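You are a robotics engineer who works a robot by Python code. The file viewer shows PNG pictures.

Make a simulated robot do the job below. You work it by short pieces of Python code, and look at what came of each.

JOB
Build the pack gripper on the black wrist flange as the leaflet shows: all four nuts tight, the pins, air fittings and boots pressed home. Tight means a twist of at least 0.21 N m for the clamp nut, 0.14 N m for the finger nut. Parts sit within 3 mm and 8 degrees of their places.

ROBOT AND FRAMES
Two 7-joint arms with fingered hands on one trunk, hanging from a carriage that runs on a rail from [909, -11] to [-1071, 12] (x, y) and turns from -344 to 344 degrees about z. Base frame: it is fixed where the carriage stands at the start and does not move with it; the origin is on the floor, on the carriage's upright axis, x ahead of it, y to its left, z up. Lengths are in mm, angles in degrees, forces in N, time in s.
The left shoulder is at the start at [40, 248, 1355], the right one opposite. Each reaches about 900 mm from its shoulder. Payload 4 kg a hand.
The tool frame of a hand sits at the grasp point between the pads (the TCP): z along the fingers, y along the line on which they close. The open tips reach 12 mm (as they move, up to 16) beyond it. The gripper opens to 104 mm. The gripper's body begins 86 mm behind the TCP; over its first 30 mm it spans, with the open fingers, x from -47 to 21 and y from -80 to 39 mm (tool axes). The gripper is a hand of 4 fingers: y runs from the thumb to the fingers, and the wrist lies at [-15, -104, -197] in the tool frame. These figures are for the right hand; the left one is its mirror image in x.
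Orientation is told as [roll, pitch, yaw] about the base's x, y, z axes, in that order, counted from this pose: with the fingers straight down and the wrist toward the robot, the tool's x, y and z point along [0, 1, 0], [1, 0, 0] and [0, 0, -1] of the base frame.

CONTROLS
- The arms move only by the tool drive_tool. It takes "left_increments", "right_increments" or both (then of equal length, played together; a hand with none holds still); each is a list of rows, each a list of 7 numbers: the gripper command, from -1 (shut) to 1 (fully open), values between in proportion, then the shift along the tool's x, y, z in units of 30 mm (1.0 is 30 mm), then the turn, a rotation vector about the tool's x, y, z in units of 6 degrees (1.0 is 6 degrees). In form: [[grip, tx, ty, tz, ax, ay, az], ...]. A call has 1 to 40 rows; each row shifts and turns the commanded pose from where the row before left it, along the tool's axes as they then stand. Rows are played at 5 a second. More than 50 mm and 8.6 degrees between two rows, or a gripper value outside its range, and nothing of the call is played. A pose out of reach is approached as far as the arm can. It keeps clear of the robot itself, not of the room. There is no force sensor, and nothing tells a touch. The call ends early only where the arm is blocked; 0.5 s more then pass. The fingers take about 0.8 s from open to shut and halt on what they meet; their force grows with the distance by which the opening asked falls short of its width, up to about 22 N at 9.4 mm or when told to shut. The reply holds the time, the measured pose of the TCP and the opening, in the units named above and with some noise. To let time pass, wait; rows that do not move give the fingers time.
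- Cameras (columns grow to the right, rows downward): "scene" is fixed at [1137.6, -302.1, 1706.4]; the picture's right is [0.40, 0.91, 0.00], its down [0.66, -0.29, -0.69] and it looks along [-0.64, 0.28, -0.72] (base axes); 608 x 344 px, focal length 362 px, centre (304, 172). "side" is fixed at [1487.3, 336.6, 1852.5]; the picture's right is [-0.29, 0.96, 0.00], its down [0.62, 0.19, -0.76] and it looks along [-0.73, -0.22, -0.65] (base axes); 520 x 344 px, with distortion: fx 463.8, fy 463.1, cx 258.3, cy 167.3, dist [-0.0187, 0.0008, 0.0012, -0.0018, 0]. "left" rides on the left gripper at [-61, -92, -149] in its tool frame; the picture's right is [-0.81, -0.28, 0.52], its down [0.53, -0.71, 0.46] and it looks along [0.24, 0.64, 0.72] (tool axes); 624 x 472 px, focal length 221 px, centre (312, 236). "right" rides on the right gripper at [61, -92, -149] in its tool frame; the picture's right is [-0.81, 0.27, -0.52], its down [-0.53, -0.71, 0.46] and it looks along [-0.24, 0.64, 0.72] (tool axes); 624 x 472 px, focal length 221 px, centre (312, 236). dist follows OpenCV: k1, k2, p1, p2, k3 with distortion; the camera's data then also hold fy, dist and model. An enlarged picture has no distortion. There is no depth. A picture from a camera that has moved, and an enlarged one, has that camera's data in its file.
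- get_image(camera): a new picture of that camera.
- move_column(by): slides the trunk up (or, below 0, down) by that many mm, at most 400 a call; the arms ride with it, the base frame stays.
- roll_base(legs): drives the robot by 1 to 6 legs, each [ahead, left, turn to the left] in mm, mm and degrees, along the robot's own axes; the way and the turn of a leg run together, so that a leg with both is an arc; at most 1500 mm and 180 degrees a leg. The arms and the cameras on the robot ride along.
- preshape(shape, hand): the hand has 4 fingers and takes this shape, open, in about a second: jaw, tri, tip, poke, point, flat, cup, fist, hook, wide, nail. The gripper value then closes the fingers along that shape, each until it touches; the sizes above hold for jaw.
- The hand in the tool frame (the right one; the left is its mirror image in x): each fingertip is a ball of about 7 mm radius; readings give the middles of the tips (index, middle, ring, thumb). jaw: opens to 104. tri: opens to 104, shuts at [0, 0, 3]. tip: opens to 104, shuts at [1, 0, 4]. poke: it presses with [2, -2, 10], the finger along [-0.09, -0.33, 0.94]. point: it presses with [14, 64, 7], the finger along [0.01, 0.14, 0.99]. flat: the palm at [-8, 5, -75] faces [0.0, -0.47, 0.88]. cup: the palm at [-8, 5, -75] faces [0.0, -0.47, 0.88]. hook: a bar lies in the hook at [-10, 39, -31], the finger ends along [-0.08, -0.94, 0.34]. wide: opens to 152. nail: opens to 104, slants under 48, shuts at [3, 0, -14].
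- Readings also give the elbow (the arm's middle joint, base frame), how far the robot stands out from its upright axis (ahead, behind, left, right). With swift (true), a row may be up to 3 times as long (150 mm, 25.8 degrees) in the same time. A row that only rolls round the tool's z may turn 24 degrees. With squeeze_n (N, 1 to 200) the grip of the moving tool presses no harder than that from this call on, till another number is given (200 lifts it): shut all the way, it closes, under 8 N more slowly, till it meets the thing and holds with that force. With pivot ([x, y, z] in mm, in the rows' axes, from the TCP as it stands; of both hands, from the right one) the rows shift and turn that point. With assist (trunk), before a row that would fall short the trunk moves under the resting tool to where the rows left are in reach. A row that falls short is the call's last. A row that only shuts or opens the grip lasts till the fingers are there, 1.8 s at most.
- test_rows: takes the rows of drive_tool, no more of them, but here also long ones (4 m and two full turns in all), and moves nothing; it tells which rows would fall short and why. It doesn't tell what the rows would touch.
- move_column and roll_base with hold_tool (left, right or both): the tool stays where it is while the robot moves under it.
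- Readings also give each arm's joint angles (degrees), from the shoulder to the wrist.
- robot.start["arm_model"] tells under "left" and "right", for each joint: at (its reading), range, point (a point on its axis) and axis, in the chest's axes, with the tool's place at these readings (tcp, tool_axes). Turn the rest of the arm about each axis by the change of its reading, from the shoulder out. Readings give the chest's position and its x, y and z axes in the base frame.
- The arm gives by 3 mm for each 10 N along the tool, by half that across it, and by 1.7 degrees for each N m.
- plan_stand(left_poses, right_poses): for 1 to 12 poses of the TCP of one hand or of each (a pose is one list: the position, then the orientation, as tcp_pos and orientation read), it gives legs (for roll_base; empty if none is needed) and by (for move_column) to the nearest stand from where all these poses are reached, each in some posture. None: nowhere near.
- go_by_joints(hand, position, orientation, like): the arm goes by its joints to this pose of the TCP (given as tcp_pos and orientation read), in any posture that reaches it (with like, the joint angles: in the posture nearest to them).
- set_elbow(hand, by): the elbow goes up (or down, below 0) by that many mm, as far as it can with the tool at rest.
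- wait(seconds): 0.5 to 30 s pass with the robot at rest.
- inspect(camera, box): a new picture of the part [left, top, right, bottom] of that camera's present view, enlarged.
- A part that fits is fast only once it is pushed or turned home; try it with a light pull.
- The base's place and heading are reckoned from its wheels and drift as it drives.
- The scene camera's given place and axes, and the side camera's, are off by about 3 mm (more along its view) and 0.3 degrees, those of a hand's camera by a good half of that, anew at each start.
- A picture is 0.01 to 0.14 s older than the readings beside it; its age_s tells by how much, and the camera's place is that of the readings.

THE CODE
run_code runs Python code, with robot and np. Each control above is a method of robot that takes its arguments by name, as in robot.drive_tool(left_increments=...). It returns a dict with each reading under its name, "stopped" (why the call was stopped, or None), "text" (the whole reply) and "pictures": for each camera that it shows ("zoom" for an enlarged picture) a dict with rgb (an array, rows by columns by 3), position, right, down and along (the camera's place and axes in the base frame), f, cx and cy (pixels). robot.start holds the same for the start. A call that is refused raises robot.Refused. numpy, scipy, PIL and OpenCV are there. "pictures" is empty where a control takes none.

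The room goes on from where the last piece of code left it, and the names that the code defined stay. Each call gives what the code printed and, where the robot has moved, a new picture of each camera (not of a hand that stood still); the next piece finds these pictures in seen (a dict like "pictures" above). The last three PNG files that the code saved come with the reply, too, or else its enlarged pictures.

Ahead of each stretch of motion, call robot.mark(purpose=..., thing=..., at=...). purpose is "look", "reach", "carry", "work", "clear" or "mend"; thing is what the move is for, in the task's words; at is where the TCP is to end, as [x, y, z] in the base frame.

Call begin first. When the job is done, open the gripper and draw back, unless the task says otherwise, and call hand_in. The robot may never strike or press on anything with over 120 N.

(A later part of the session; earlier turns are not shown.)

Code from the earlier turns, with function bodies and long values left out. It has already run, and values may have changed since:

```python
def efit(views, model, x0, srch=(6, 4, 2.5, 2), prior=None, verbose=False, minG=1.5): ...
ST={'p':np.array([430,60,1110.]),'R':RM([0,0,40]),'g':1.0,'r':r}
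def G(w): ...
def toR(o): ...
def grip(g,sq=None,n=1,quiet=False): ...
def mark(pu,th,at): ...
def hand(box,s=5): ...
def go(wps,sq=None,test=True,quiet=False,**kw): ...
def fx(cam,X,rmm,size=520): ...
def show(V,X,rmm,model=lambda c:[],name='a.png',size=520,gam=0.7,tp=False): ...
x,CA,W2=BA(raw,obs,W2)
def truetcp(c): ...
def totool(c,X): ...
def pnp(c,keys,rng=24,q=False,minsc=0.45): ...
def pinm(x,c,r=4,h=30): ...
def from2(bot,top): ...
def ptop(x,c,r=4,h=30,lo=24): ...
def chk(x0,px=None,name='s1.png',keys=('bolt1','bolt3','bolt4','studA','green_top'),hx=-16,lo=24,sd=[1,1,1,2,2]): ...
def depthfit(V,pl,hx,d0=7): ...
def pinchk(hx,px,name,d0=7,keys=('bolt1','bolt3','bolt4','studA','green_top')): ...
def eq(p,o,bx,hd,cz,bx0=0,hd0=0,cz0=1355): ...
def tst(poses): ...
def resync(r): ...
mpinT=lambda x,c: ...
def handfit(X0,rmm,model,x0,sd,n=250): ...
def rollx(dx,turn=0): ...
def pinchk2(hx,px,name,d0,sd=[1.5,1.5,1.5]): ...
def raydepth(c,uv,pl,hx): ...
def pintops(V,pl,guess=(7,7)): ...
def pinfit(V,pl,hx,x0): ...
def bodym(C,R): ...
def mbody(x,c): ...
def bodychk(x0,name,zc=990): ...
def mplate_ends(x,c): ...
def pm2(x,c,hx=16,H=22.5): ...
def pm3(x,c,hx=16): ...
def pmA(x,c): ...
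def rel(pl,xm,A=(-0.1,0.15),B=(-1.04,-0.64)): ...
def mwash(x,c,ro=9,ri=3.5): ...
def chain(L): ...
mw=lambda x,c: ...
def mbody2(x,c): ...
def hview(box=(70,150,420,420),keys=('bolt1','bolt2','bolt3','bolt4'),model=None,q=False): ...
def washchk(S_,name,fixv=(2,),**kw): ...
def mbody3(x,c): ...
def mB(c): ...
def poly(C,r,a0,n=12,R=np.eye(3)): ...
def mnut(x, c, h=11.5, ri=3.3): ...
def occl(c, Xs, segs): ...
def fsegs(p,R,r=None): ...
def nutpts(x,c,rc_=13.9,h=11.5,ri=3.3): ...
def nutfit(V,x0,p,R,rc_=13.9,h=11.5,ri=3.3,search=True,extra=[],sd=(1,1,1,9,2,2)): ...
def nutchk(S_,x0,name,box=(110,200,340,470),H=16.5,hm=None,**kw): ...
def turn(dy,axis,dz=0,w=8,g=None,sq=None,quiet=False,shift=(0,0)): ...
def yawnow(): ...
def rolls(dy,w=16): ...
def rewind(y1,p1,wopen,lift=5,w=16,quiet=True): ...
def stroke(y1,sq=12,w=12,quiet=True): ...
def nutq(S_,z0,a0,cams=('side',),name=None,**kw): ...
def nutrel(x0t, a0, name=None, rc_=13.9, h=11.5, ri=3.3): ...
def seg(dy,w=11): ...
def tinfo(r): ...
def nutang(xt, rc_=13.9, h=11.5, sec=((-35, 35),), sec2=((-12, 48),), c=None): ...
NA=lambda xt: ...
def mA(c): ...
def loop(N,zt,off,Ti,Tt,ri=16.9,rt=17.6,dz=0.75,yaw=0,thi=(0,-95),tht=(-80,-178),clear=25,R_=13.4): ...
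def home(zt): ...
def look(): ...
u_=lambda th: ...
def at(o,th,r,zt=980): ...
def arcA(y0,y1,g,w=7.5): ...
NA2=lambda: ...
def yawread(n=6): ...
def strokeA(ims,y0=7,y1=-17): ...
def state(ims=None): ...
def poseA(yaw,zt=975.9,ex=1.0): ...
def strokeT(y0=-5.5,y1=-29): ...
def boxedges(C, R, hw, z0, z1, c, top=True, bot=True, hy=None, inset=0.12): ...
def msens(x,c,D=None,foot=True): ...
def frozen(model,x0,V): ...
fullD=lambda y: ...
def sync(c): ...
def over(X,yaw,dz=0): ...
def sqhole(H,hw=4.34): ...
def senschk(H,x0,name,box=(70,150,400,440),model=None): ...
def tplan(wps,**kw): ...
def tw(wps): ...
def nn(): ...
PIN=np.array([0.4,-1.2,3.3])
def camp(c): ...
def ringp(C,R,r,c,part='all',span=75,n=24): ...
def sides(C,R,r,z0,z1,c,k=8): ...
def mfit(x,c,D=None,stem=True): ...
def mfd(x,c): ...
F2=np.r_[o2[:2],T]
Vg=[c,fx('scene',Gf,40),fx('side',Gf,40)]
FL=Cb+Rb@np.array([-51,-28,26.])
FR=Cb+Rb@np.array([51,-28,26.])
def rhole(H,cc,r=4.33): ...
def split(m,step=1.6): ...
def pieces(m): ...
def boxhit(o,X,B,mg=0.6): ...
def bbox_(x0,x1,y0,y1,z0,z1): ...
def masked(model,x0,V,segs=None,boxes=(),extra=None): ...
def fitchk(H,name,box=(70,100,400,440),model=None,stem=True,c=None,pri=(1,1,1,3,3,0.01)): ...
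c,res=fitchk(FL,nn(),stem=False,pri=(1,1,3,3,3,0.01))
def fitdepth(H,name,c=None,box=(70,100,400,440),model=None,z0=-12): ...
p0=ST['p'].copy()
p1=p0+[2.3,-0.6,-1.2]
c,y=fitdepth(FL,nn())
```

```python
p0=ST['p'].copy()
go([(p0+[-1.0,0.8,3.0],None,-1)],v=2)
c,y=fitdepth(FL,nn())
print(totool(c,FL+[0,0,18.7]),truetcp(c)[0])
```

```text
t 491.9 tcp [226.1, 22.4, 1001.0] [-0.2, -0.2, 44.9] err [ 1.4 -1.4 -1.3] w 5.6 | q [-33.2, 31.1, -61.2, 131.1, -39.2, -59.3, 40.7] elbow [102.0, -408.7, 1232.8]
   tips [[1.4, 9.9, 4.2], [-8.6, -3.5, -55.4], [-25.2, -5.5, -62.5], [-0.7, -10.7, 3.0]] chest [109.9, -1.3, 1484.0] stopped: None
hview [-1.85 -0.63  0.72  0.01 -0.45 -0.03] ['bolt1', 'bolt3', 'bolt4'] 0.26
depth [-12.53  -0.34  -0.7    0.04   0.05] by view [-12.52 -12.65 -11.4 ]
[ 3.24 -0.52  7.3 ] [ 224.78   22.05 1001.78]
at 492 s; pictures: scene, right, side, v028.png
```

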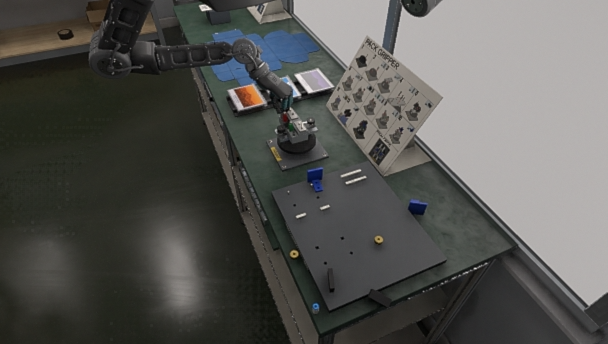

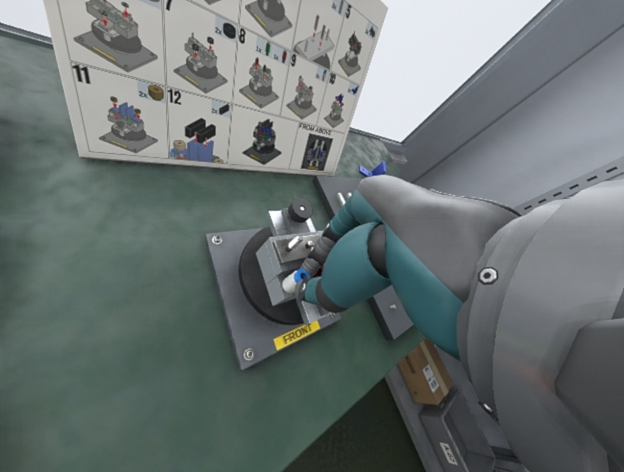

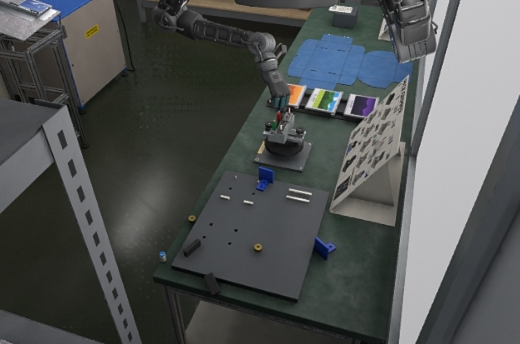

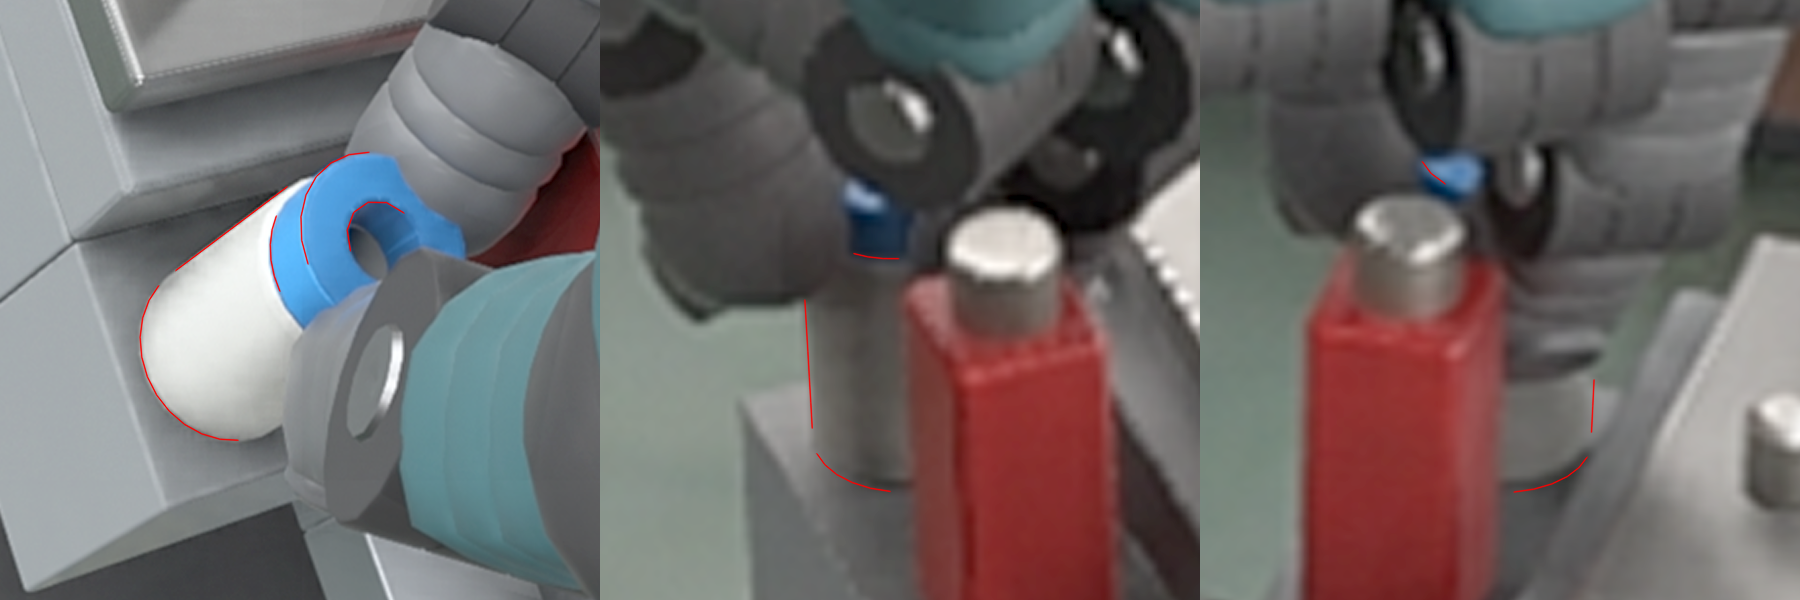

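```python
Gf=F2+[0,0,29.3]
p0=ST['p'].copy()
ph=Gf-toR(42)@PIN+[0,0,24]
print(tw([(p0+[0,0,40],45,0),(np.array([480,-70,1045.]),44,0),(ph+[-12,0,50],42,0),(ph,42,0),(ph-[0,0,24],42,0)]))
mark('clear','air fitting',p0+[0,0,40])
go([(p0+[-1,0.5,4],None,G(19)),(p0+[-1,0,40],None,G(24))],sq=200,quiet=True,ease=False)
mark('reach','air fitting',ph)
go([(np.array([330,-40,1055.]),45,G(30)),(np.array([520,-80,1040.]),44,G(30)),(ph+[-12,0,50],42,G(30)),(ph,42,G(30))])
c=hand((200,200,400,380))
Vg=[c,fx('scene',Gf,40),fx('side',Gf,40)]
res=efit([c],mfit,np.r_[F2,0,0,0],prior=[2,2,0.1,0.02,0.02,0.01]); print(res,totool(c,Gf),totool(c,res[:3]+[0,0,29.3]))
show(Vg,Gf-[0,0,8],40,lambda cc:mfit(np.r_[F2,0,0,0],cc),name=nn(),size=520)
```

```text
every row is in reach
right hand would fall short: row 3, 4 (row 3: joint 4 at its end (1 is at the shoulder); short by 10.0 mm and 0.0 degrees; another posture of the arm reaches the last pose; with assist the robot looks for a place from which the rows are in reach)
right fingertips at the last pose, as now bent (base frame): [[833.0, -124.0, 914.0], [821.0, -146.0, 969.0], [831.0, -160.0, 976.0], [806.0, -150.0, 915.0]]
Traceback (most recent call last):
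  File "code220", line 8, in <module>
    go([(np.array([330,-40,1055.]),45,G(30)),(np.array([520,-80,1040.]),44,G(30)),(ph+[-12,0,50],42,G(30)),(ph,42,G(30))])
    ~~^^^^^^^^^^^^^^^^^^^^^^^^^^^^^^^^^^^^^^^^^^^^^^^^^^^^^^^^^^^^^^^^^^^^^^^^^^^^^^^^^^^^^^^^^^^^^^^^^^^^^^^^^^^^^^^^^^^^
  File "code20", line 6, in go
    if 'every row is in reach' not in t['text']: print(t['text']); raise RuntimeError('test')
                                                                   ^^^^^^^^^^^^^^^^^^^^^^^^^^
RuntimeError: test
at 493 s; pictures: scene, right, side
```

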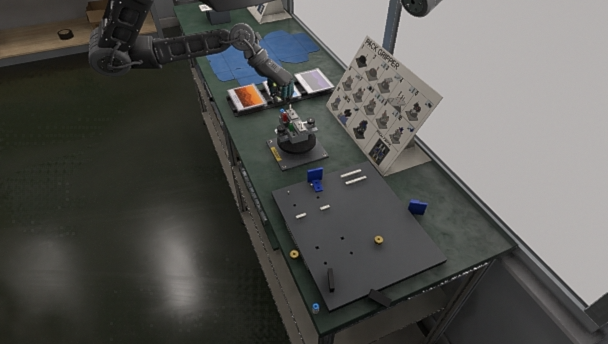

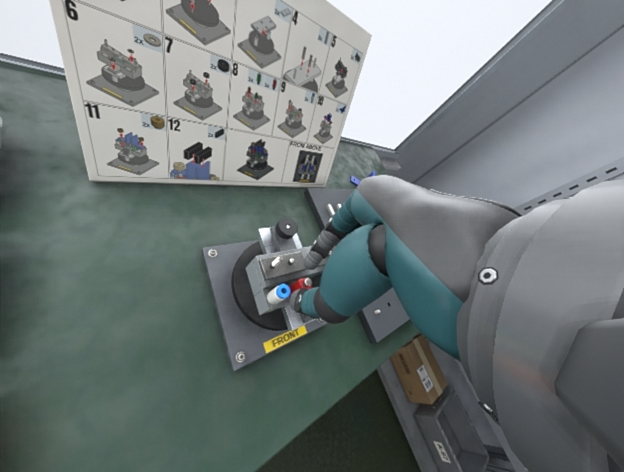

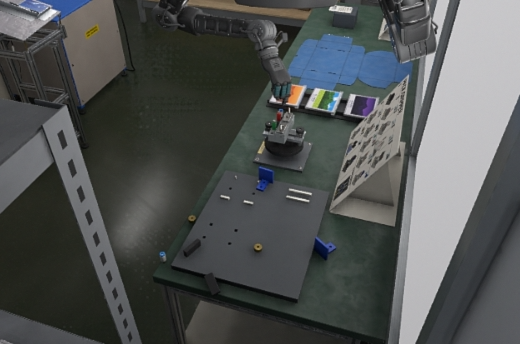

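```python
go([(np.array([350,5,1040.]),45,G(30)),(np.array([540,-60,1020.]),44,G(30)),(ph+[-12,0,45],42,G(30)),(ph,42,G(30))])
c=hand((200,200,400,380))
Vg=[c,fx('scene',Gf,40),fx('side',Gf,40)]
res=efit([c],mfit,np.r_[F2,0,0,0],prior=[2,2,0.1,0.02,0.02,0.01]); print(res,totool(c,Gf),totool(c,res[:3]+[0,0,29.3]))
show(Vg,Gf-[0,0,8],40,lambda cc:mfit(np.r_[F2,0,0,0],cc),name=nn(),size=520)
CA['boots']=hand((130,90,340,300))
```

```text
t 497.1 tcp [821.1, -137.4, 918.6] [-0.3, -0.1, 41.9] err [ 1.5 -4.1  1.9] w 29.4 | q [38.2, 23.5, -36.1, 40.2, 65.6, -37.8, -40.4] elbow [437.2, -292.7, 1258.0]
   tips [[-0.9, 21.2, 3.2], [-7.8, -3.7, -47.6], [-25.5, -6.4, -55.6], [0.4, -21.9, 2.3]] chest [110.4, -2.6, 1483.2] stopped: None
[ 818.27 -134.03  860.12   -0.     -0.     -0.  ] [ 3.61  0.12 29.68] [ 3.52 -0.18 29.67]
at 497 s; pictures: scene, right, side, v029.png
```

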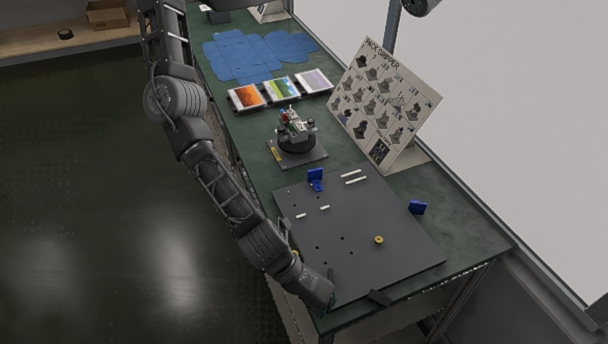

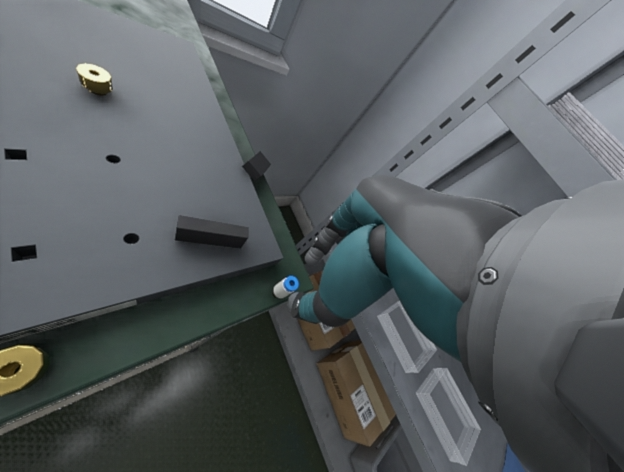

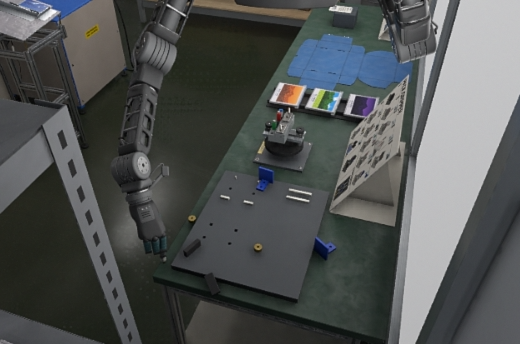

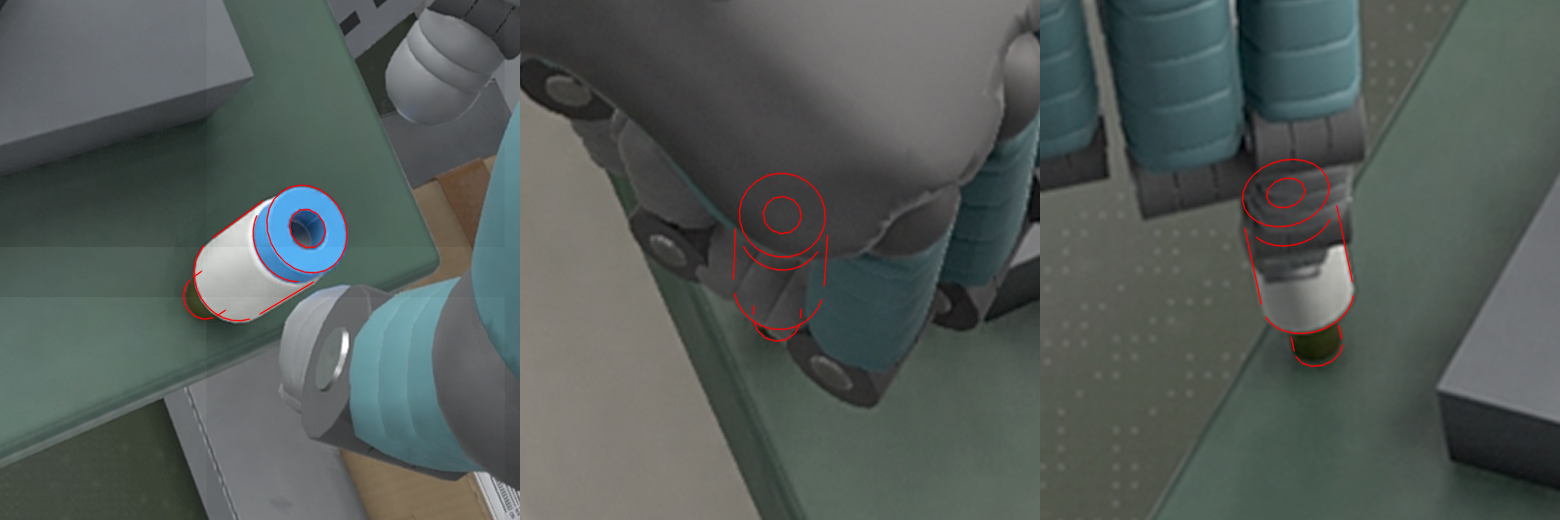

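```python
d=totool(c,Gf)-PIN
p1=ST['p']+ST['R']@(d*[0.95,0.9,1])
go([(p1+[0,0,15],42,G(30)),(p1+[0,0,0.3],42,G(30))])
c=hand((230,230,370,350)); c=hand((230,230,370,350))
res=efit([c],mfit,np.r_[F2,0,0,0],prior=[2,2,0.1,0.02,0.02,0.01]); print(res,totool(c,Gf),totool(c,res[:3]+[0,0,29.3]))
show([c,fx('side',Gf,40)],Gf,35,lambda cc:mfit(res,cc),name=nn(),size=520)
```

```text
t 497.8 tcp [821.0, -133.0, 892.8] [-0.4, -0.1, 41.9] err [ 2.6 -2.8  2.2] w 29.4 | q [41.0, 18.5, -34.1, 28.4, 69.9, -34.7, -50.6] elbow [450.9, -262.2, 1262.8]
   tips [[-0.9, 21.2, 3.2], [-7.8, -3.7, -47.6], [-25.5, -6.4, -55.6], [0.4, -21.9, 2.3]] chest [110.4, -2.4, 1483.2] stopped: None
[ 819.55 -133.88  860.13   -0.     -0.      0.  ] [ 0.91 -2.63  3.78] [ 0.09 -1.87  3.76]
at 498 s; pictures: scene, right, side, v030.png
```

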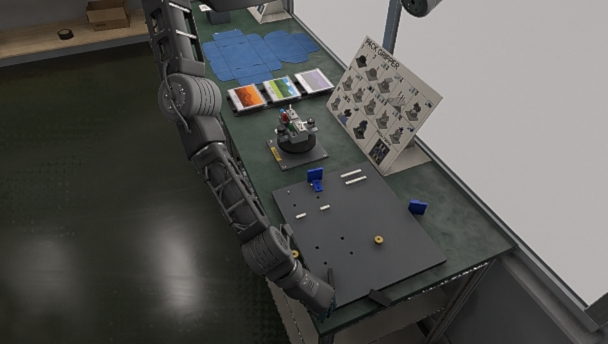

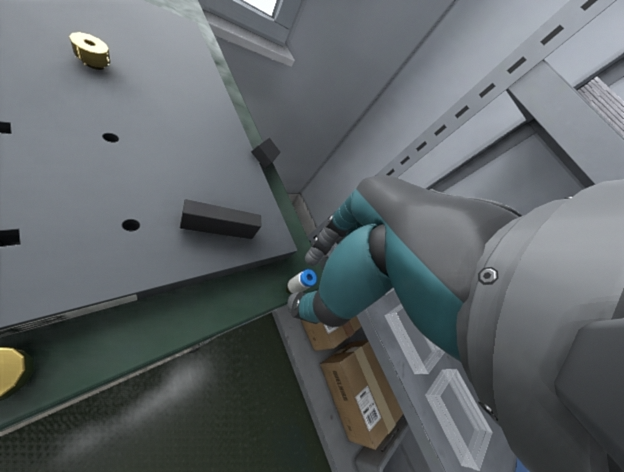

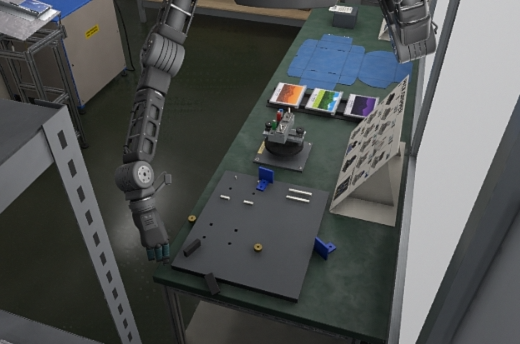

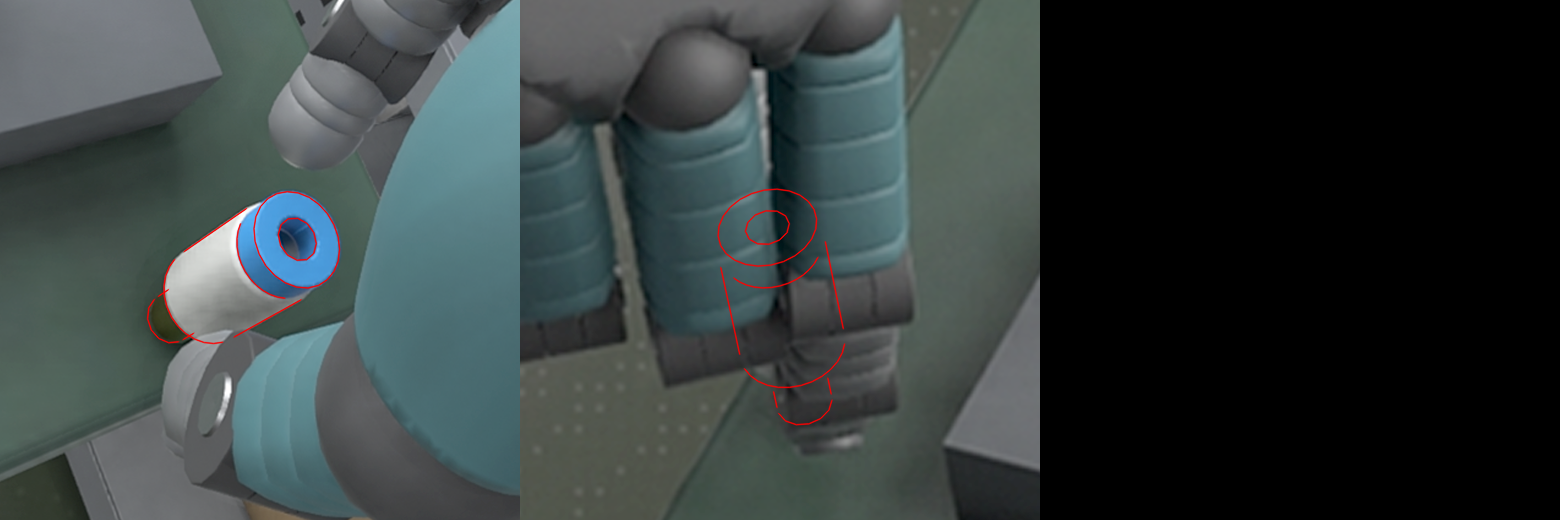

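```python
go([(ST['p']+ST['R']@np.array([0,-0.5,0]),42,G(21))],sq=7,quiet=True)
grip(-1,7,n=3)
c=hand((230,230,370,350))
res=efit([c],mfit,np.r_[F2+[0.8,0,0],0,0,0],prior=[2,2,0.2,3,3,0.01]); print(res,totool(c,res[:3]))
show([c],Gf,35,lambda cc:mfit(res,cc),name=nn(),size=520)
```

```text
t 500.8 tcp [818.7, -132.3, 891.3] [-0.3, -0.1, 41.9] err [ 0.6 -1.8  0.7] w 7.6 | q [40.5, 18.9, -34.3, 29.6, 69.5, -34.8, -49.7] elbow [447.2, -262.8, 1264.6]
   tips [[1.2, 11.7, 4.4], [-7.0, -4.7, -54.2], [-24.8, -6.3, -61.3], [0.0, -12.5, 2.6]] chest [110.4, -2.5, 1483.2] stopped: None
[ 819.03 -133.36  860.13   -1.97    2.06   -0.  ] [-0.33 -1.1  31.97]
at 501 s; pictures: scene, right, side, v031.png
```

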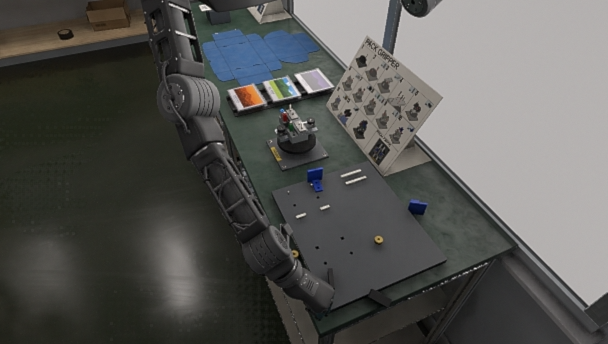

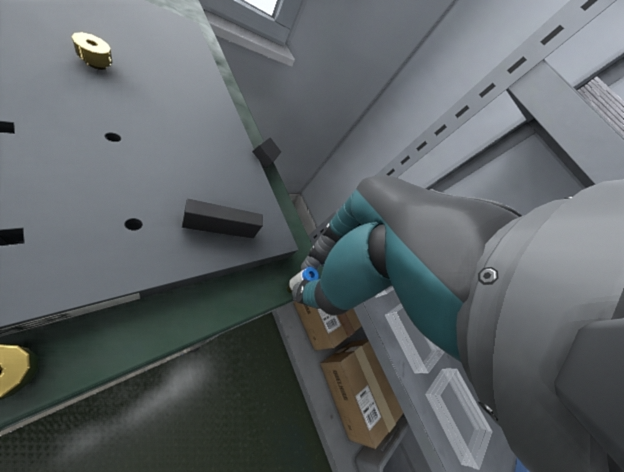

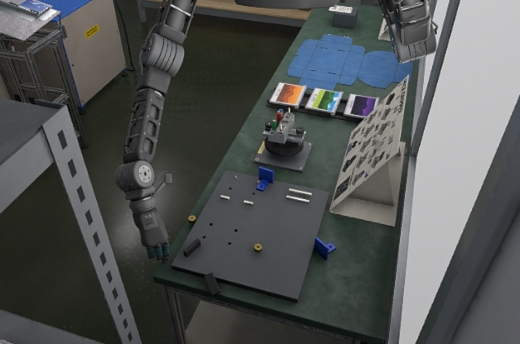

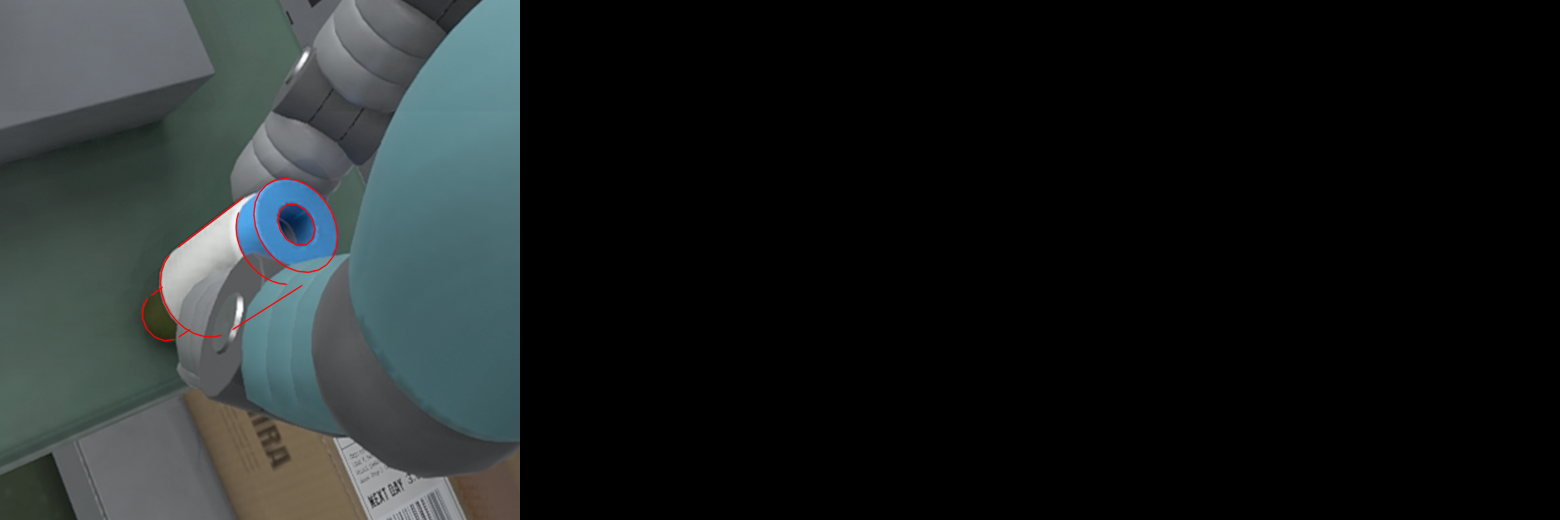

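```python
ft=totool(c,res[:3])
Rw=toR(40)
pt=FR+[0,0,7]-Rw@ft
p0=ST['p'].copy()
mark('carry','air fitting',pt)
go([(p0+[-3,3,45],42,-1),(np.array([740,-80,1000.]),42,-1),(np.array([420,-10,1035.]),40,-1),(pt+[14,-6,14],40,-1),(pt,40,-1)])
c,res=fitchk(FR,nn(),box=(70,150,400,450))
```

```text
t 504.7 tcp [325.5, 23.3, 1011.8] [-0.2, 0.0, 39.8] err [ 0.7  0.6 -2.9] w 7.9 | q [-20.3, 31.7, -55.3, 132.6, -22.8, -65.6, 39.1] elbow [166.2, -396.7, 1209.7]
   tips [[1.5, 10.4, 4.0], [-8.2, -2.8, -58.2], [-24.7, -4.1, -66.0], [0.0, -12.5, 2.6]] chest [110.3, -1.5, 1484.0] stopped: None
hview [-1.17 -0.24  0.42  0.02 -0.16  0.01] ['bolt1', 'bolt2', 'bolt3', 'bolt4'] 0.34
fitting [324.31  22.16 981.13  -0.5    1.7   -0.  ] off [0.11 0.46 5.38] tool [ 0.42 -1.06 31.65] | fixed only [0.21 0.52 5.87] [-0.4   3.26]
at 505 s; pictures: scene, right, side, v032.png
```

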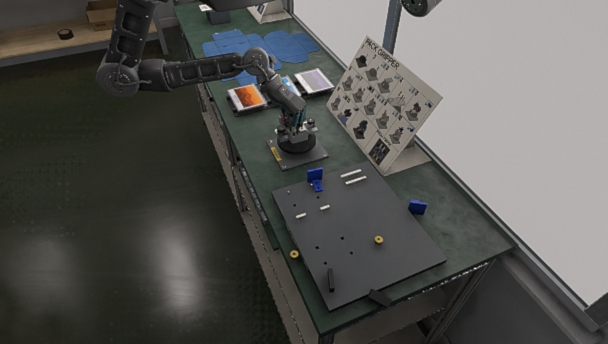

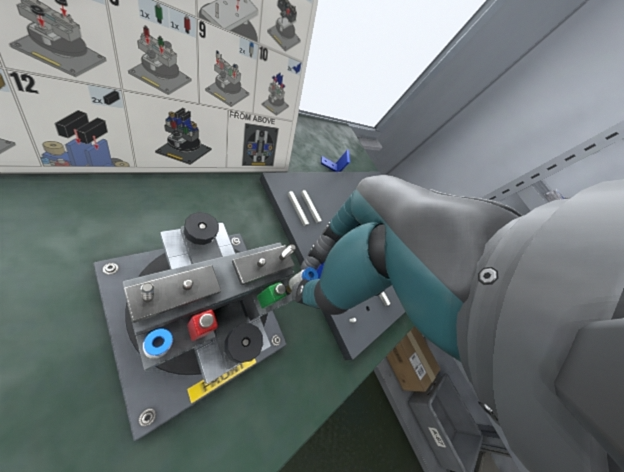

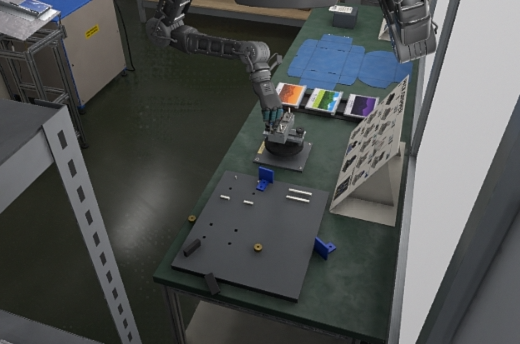

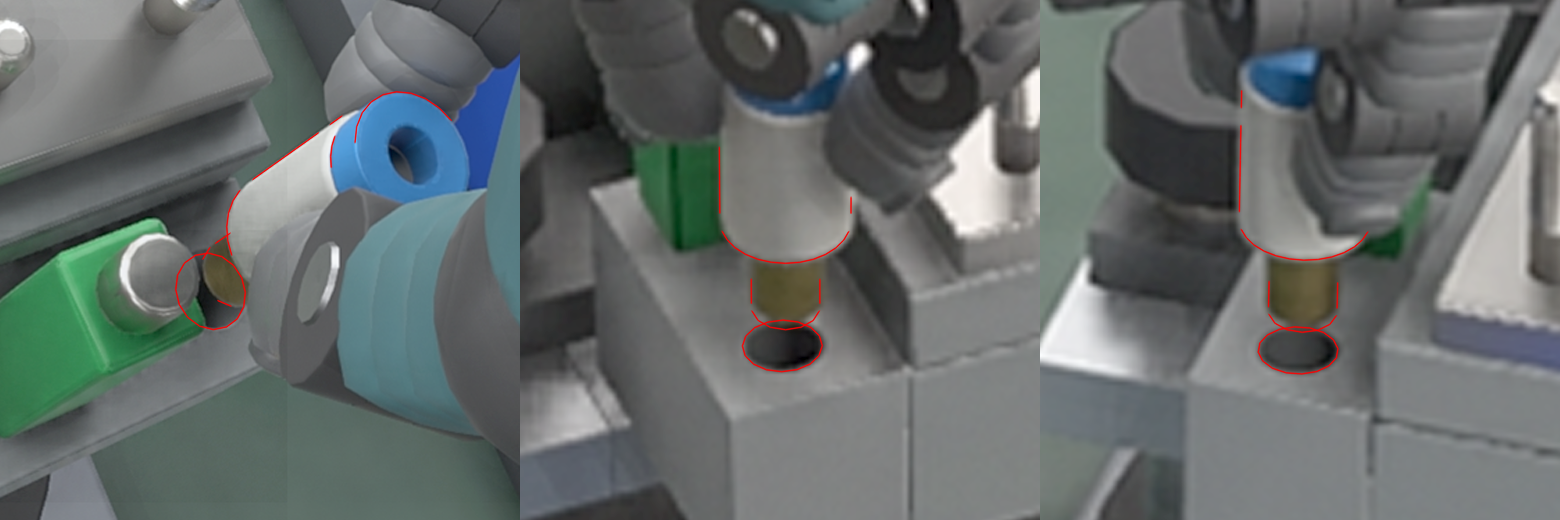

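```python
from scipy.spatial.transform import Rotation as Rot
ft=totool(c,res[:3])
dR=Rot.from_rotvec(np.radians([0.4,-2.0,0])).as_matrix()
R1=dR@ST['R']; tipc=ST['p']+ST['R']@ft
p1=tipc+[-0.15,-0.45,-4.3]-R1@ft
go([(p1,R1,-1),(p1+[0,0,-4.3],R1,-1)],v=2.2,blend=0.5)
c,res=fitchk(FR,nn(),box=(70,150,400,450),stem=False)
```

```text
t 506.0 tcp [325.9, 22.7, 1005.3] [-1.1, -1.9, 39.9] err [ 2.3  0.7 -0.8] w 8.0 | q [-21.5, 32.2, -55.8, 131.4, -26.5, -63.0, 40.8] elbow [160.4, -403.4, 1210.1]
   tips [[1.1, 9.1, 2.7], [-8.2, -2.8, -58.2], [-24.7, -4.1, -66.0], [1.2, -9.8, 2.1]] chest [110.3, -1.4, 1484.0] stopped: None
hview [-1.   -1.07  0.29 -0.03  0.05 -0.01] ['bolt1', 'bolt2', 'bolt3', 'bolt4'] 0.34
fitting [324.08  21.38 974.67  -0.25   0.24   0.  ] off [-0.13 -0.32 -1.08] tool [ 0.85 -1.24 30.98] | fixed only [-0.19 -0.27 -0.9 ] [0.19 0.93]
at 506 s; pictures: scene, right, side, v033.png
```

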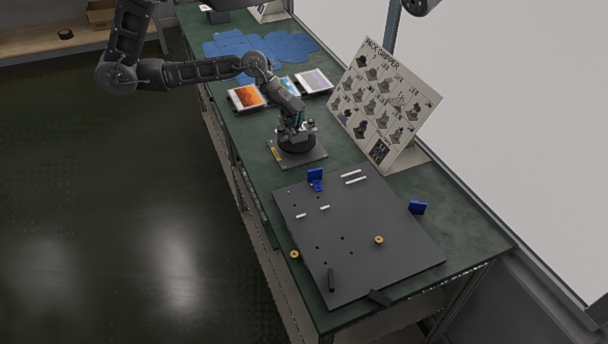

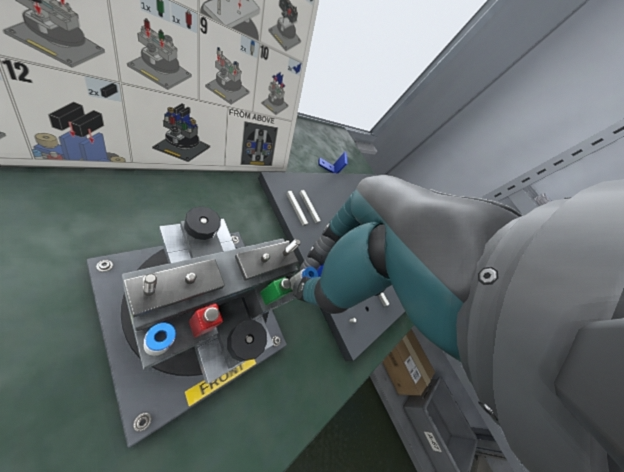

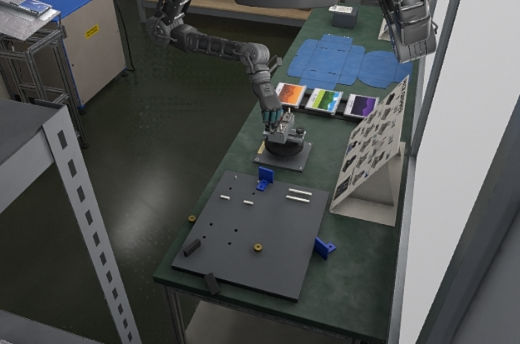

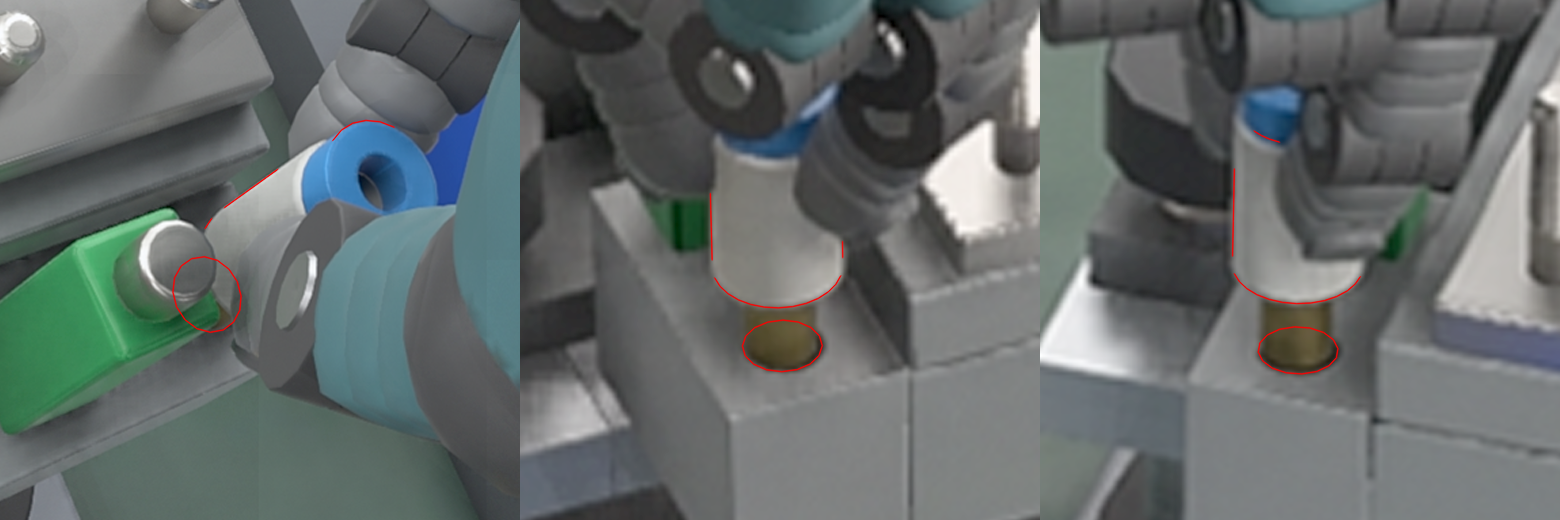

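```python
p0=ST['p'].copy()
go([(p0+[0,0.45,0],None,-1),(p0+[0,0.45,-3.0],None,-1)],v=1.5,blend=0.3)
c,res=fitchk(FR,nn(),box=(70,150,400,450),stem=False)
```

```text
t 507.2 tcp [324.8, 21.5, 1001.8] [-1.0, -1.9, 39.9] err [ 1.2 -0.9 -1.3] w 8.6 | q [-21.5, 32.0, -55.9, 130.8, -26.8, -62.5, 41.1] elbow [161.6, -401.5, 1209.2]
   tips [[1.1, 9.1, 2.7], [-8.2, -2.8, -58.2], [-24.7, -4.1, -66.0], [0.0, -10.0, 1.9]] chest [110.3, -1.4, 1484.0] stopped: None
hview [-0.38  0.51  0.41 -0.08  0.04 -0.01] ['bolt1', 'bolt2', 'bolt3', 'bolt4'] 0.39
fitting [324.04  21.31 971.39  -1.55  -0.82  -0.  ] off [-0.17 -0.39 -4.35] tool [-0.1  -1.4  30.57] | fixed only [-0.12 -0.39 -4.17] [-1.05 -0.23]
at 507 s; pictures: scene, right, side, v034.png
```

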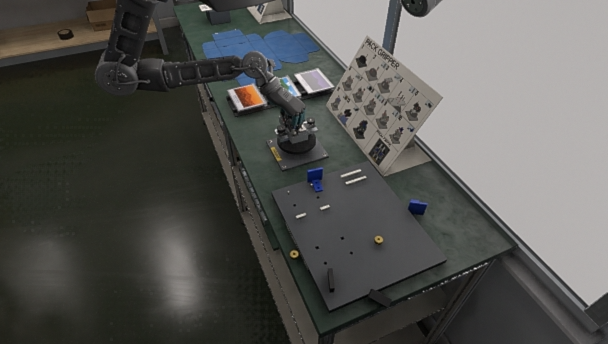

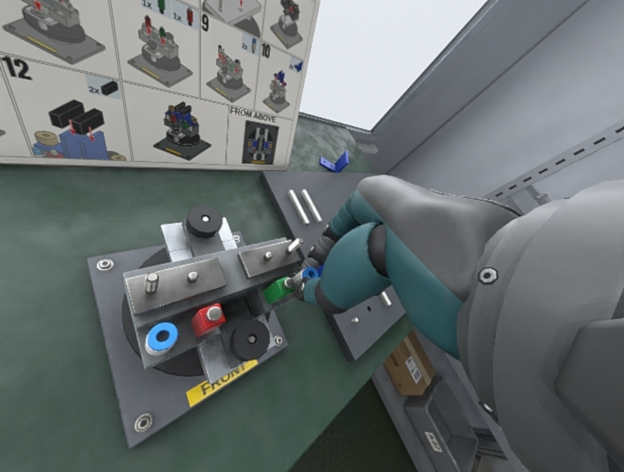

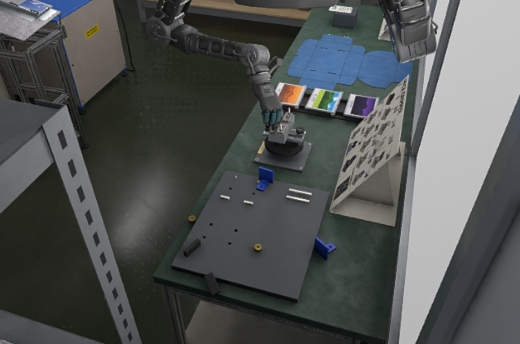

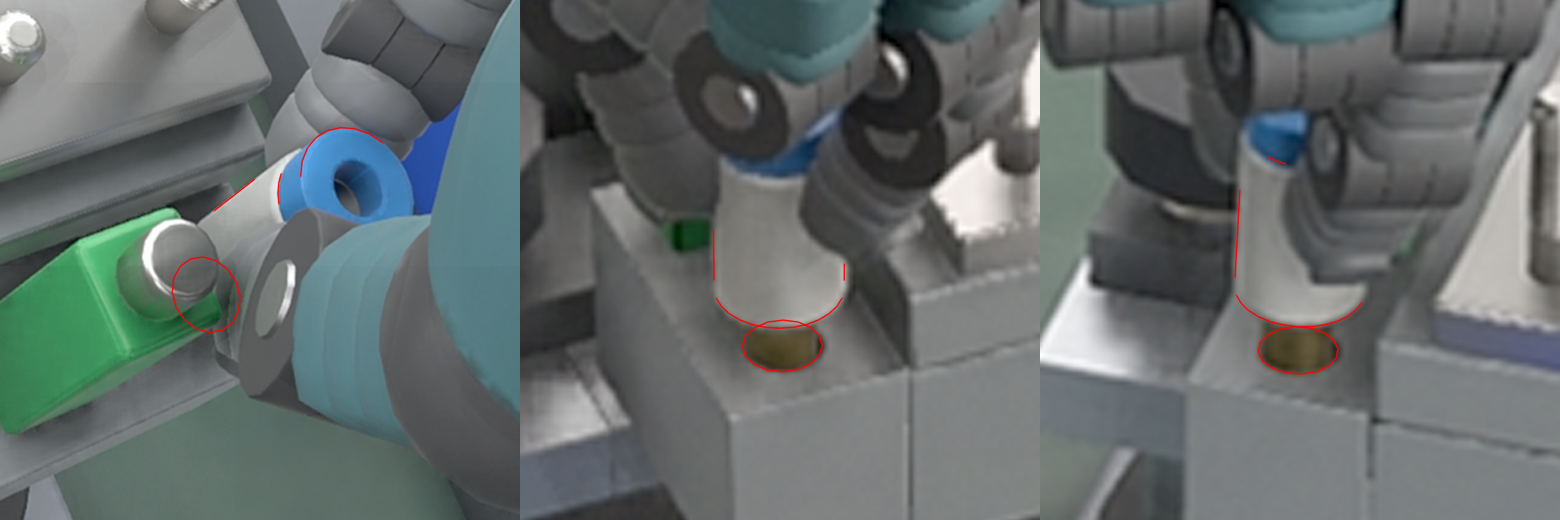

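```python
p0=ST['p'].copy()
mark('work','air fitting',p0+[0,0,-9])
go([(p0+[0.2,-0.4,-9.2],None,-1)],v=2.0,sq=14)
c,y=fitdepth(FR,nn(),box=(70,150,400,450))
print(totool(c,FR+[0,0,-12.3]))
```

```text
t 508.9 tcp [324.8, 22.5, 995.1] [-0.9, -2.0, 39.9] err [1.  0.5 1.2] w 6.4 | q [-20.8, 32.4, -56.4, 129.5, -26.9, -61.7, 42.3] elbow [163.7, -400.6, 1207.5]
   tips [[1.0, 8.2, 2.9], [-8.2, -2.8, -58.2], [-24.7, -4.1, -66.0], [0.0, -8.8, 1.2]] chest [110.4, -1.3, 1483.7] stopped: None
hview [-0.12 -0.51 -0.12 -0.09 -0.05 -0.02] ['bolt1', 'bolt2', 'bolt3', 'bolt4'] 0.41
depth [-11.52  -0.4    0.01   0.02  -0.04] by view [-11.51 -11.61 -11.47]
[ 0.65 -1.46 31.3 ]
at 509 s; pictures: scene, right, side, v035.png
```

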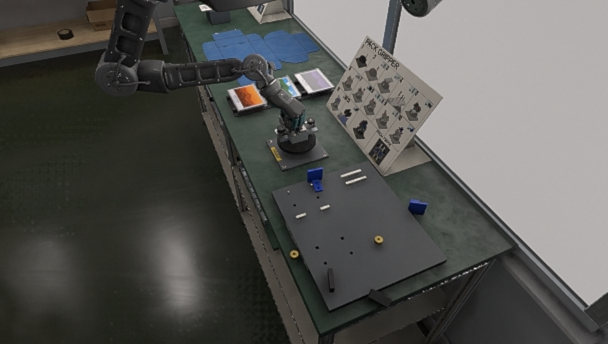

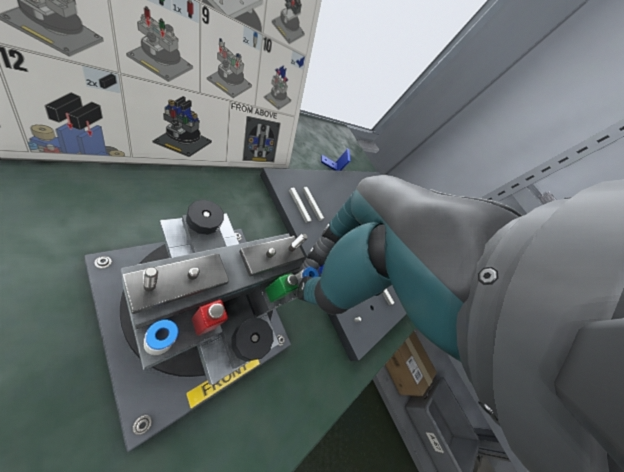

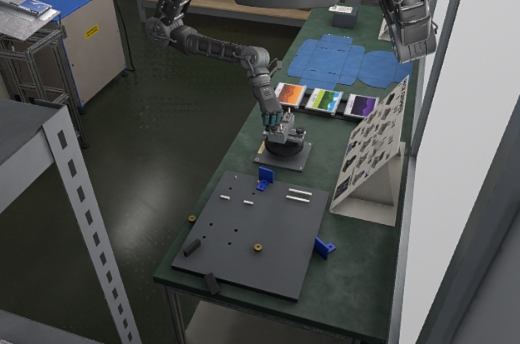

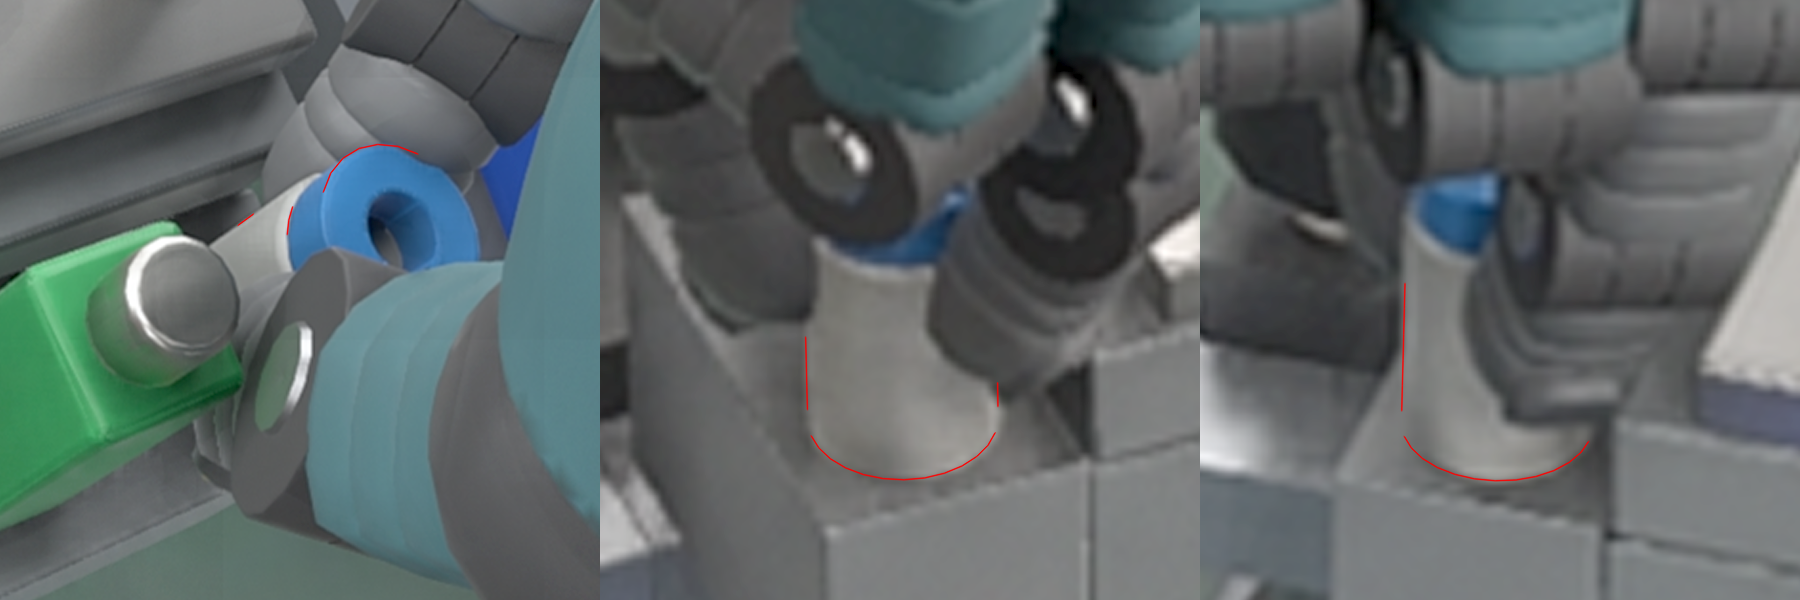

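```python
p0=ST['p'].copy()
go([(p0+[-0.5,-1.2,-4.2],None,-1)],v=1.6,sq=200)
c,y=fitdepth(FR,nn(),box=(70,150,400,450))
print(totool(c,FR+[0,0,-12.3]))
```

```text
t 510.0 tcp [327.0, 20.5, 990.9] [-1.2, -2.0, 39.9] err [ 3.7 -0.3  1.2] w 5.3 | q [-20.9, 32.5, -56.2, 129.0, -27.2, -61.1, 42.6] elbow [163.7, -400.6, 1207.5]
   tips [[1.8, 6.7, 2.8], [-8.2, -2.8, -58.2], [-24.7, -4.1, -66.0], [-2.3, -6.1, 0.5]] chest [110.7, -1.7, 1483.7] stopped: None
hview [-0.19 -1.15 -0.02 -0.    0.04 -0.02] ['bolt1', 'bolt2', 'bolt3', 'bolt4'] 0.33
depth [-12.75  -0.88  -1.11   1.61  -0.02] by view [-12.73 -12.83 -12.73]
[ 3.51 -1.14 27.81]
at 510 s; pictures: scene, right, side, v036.png
```

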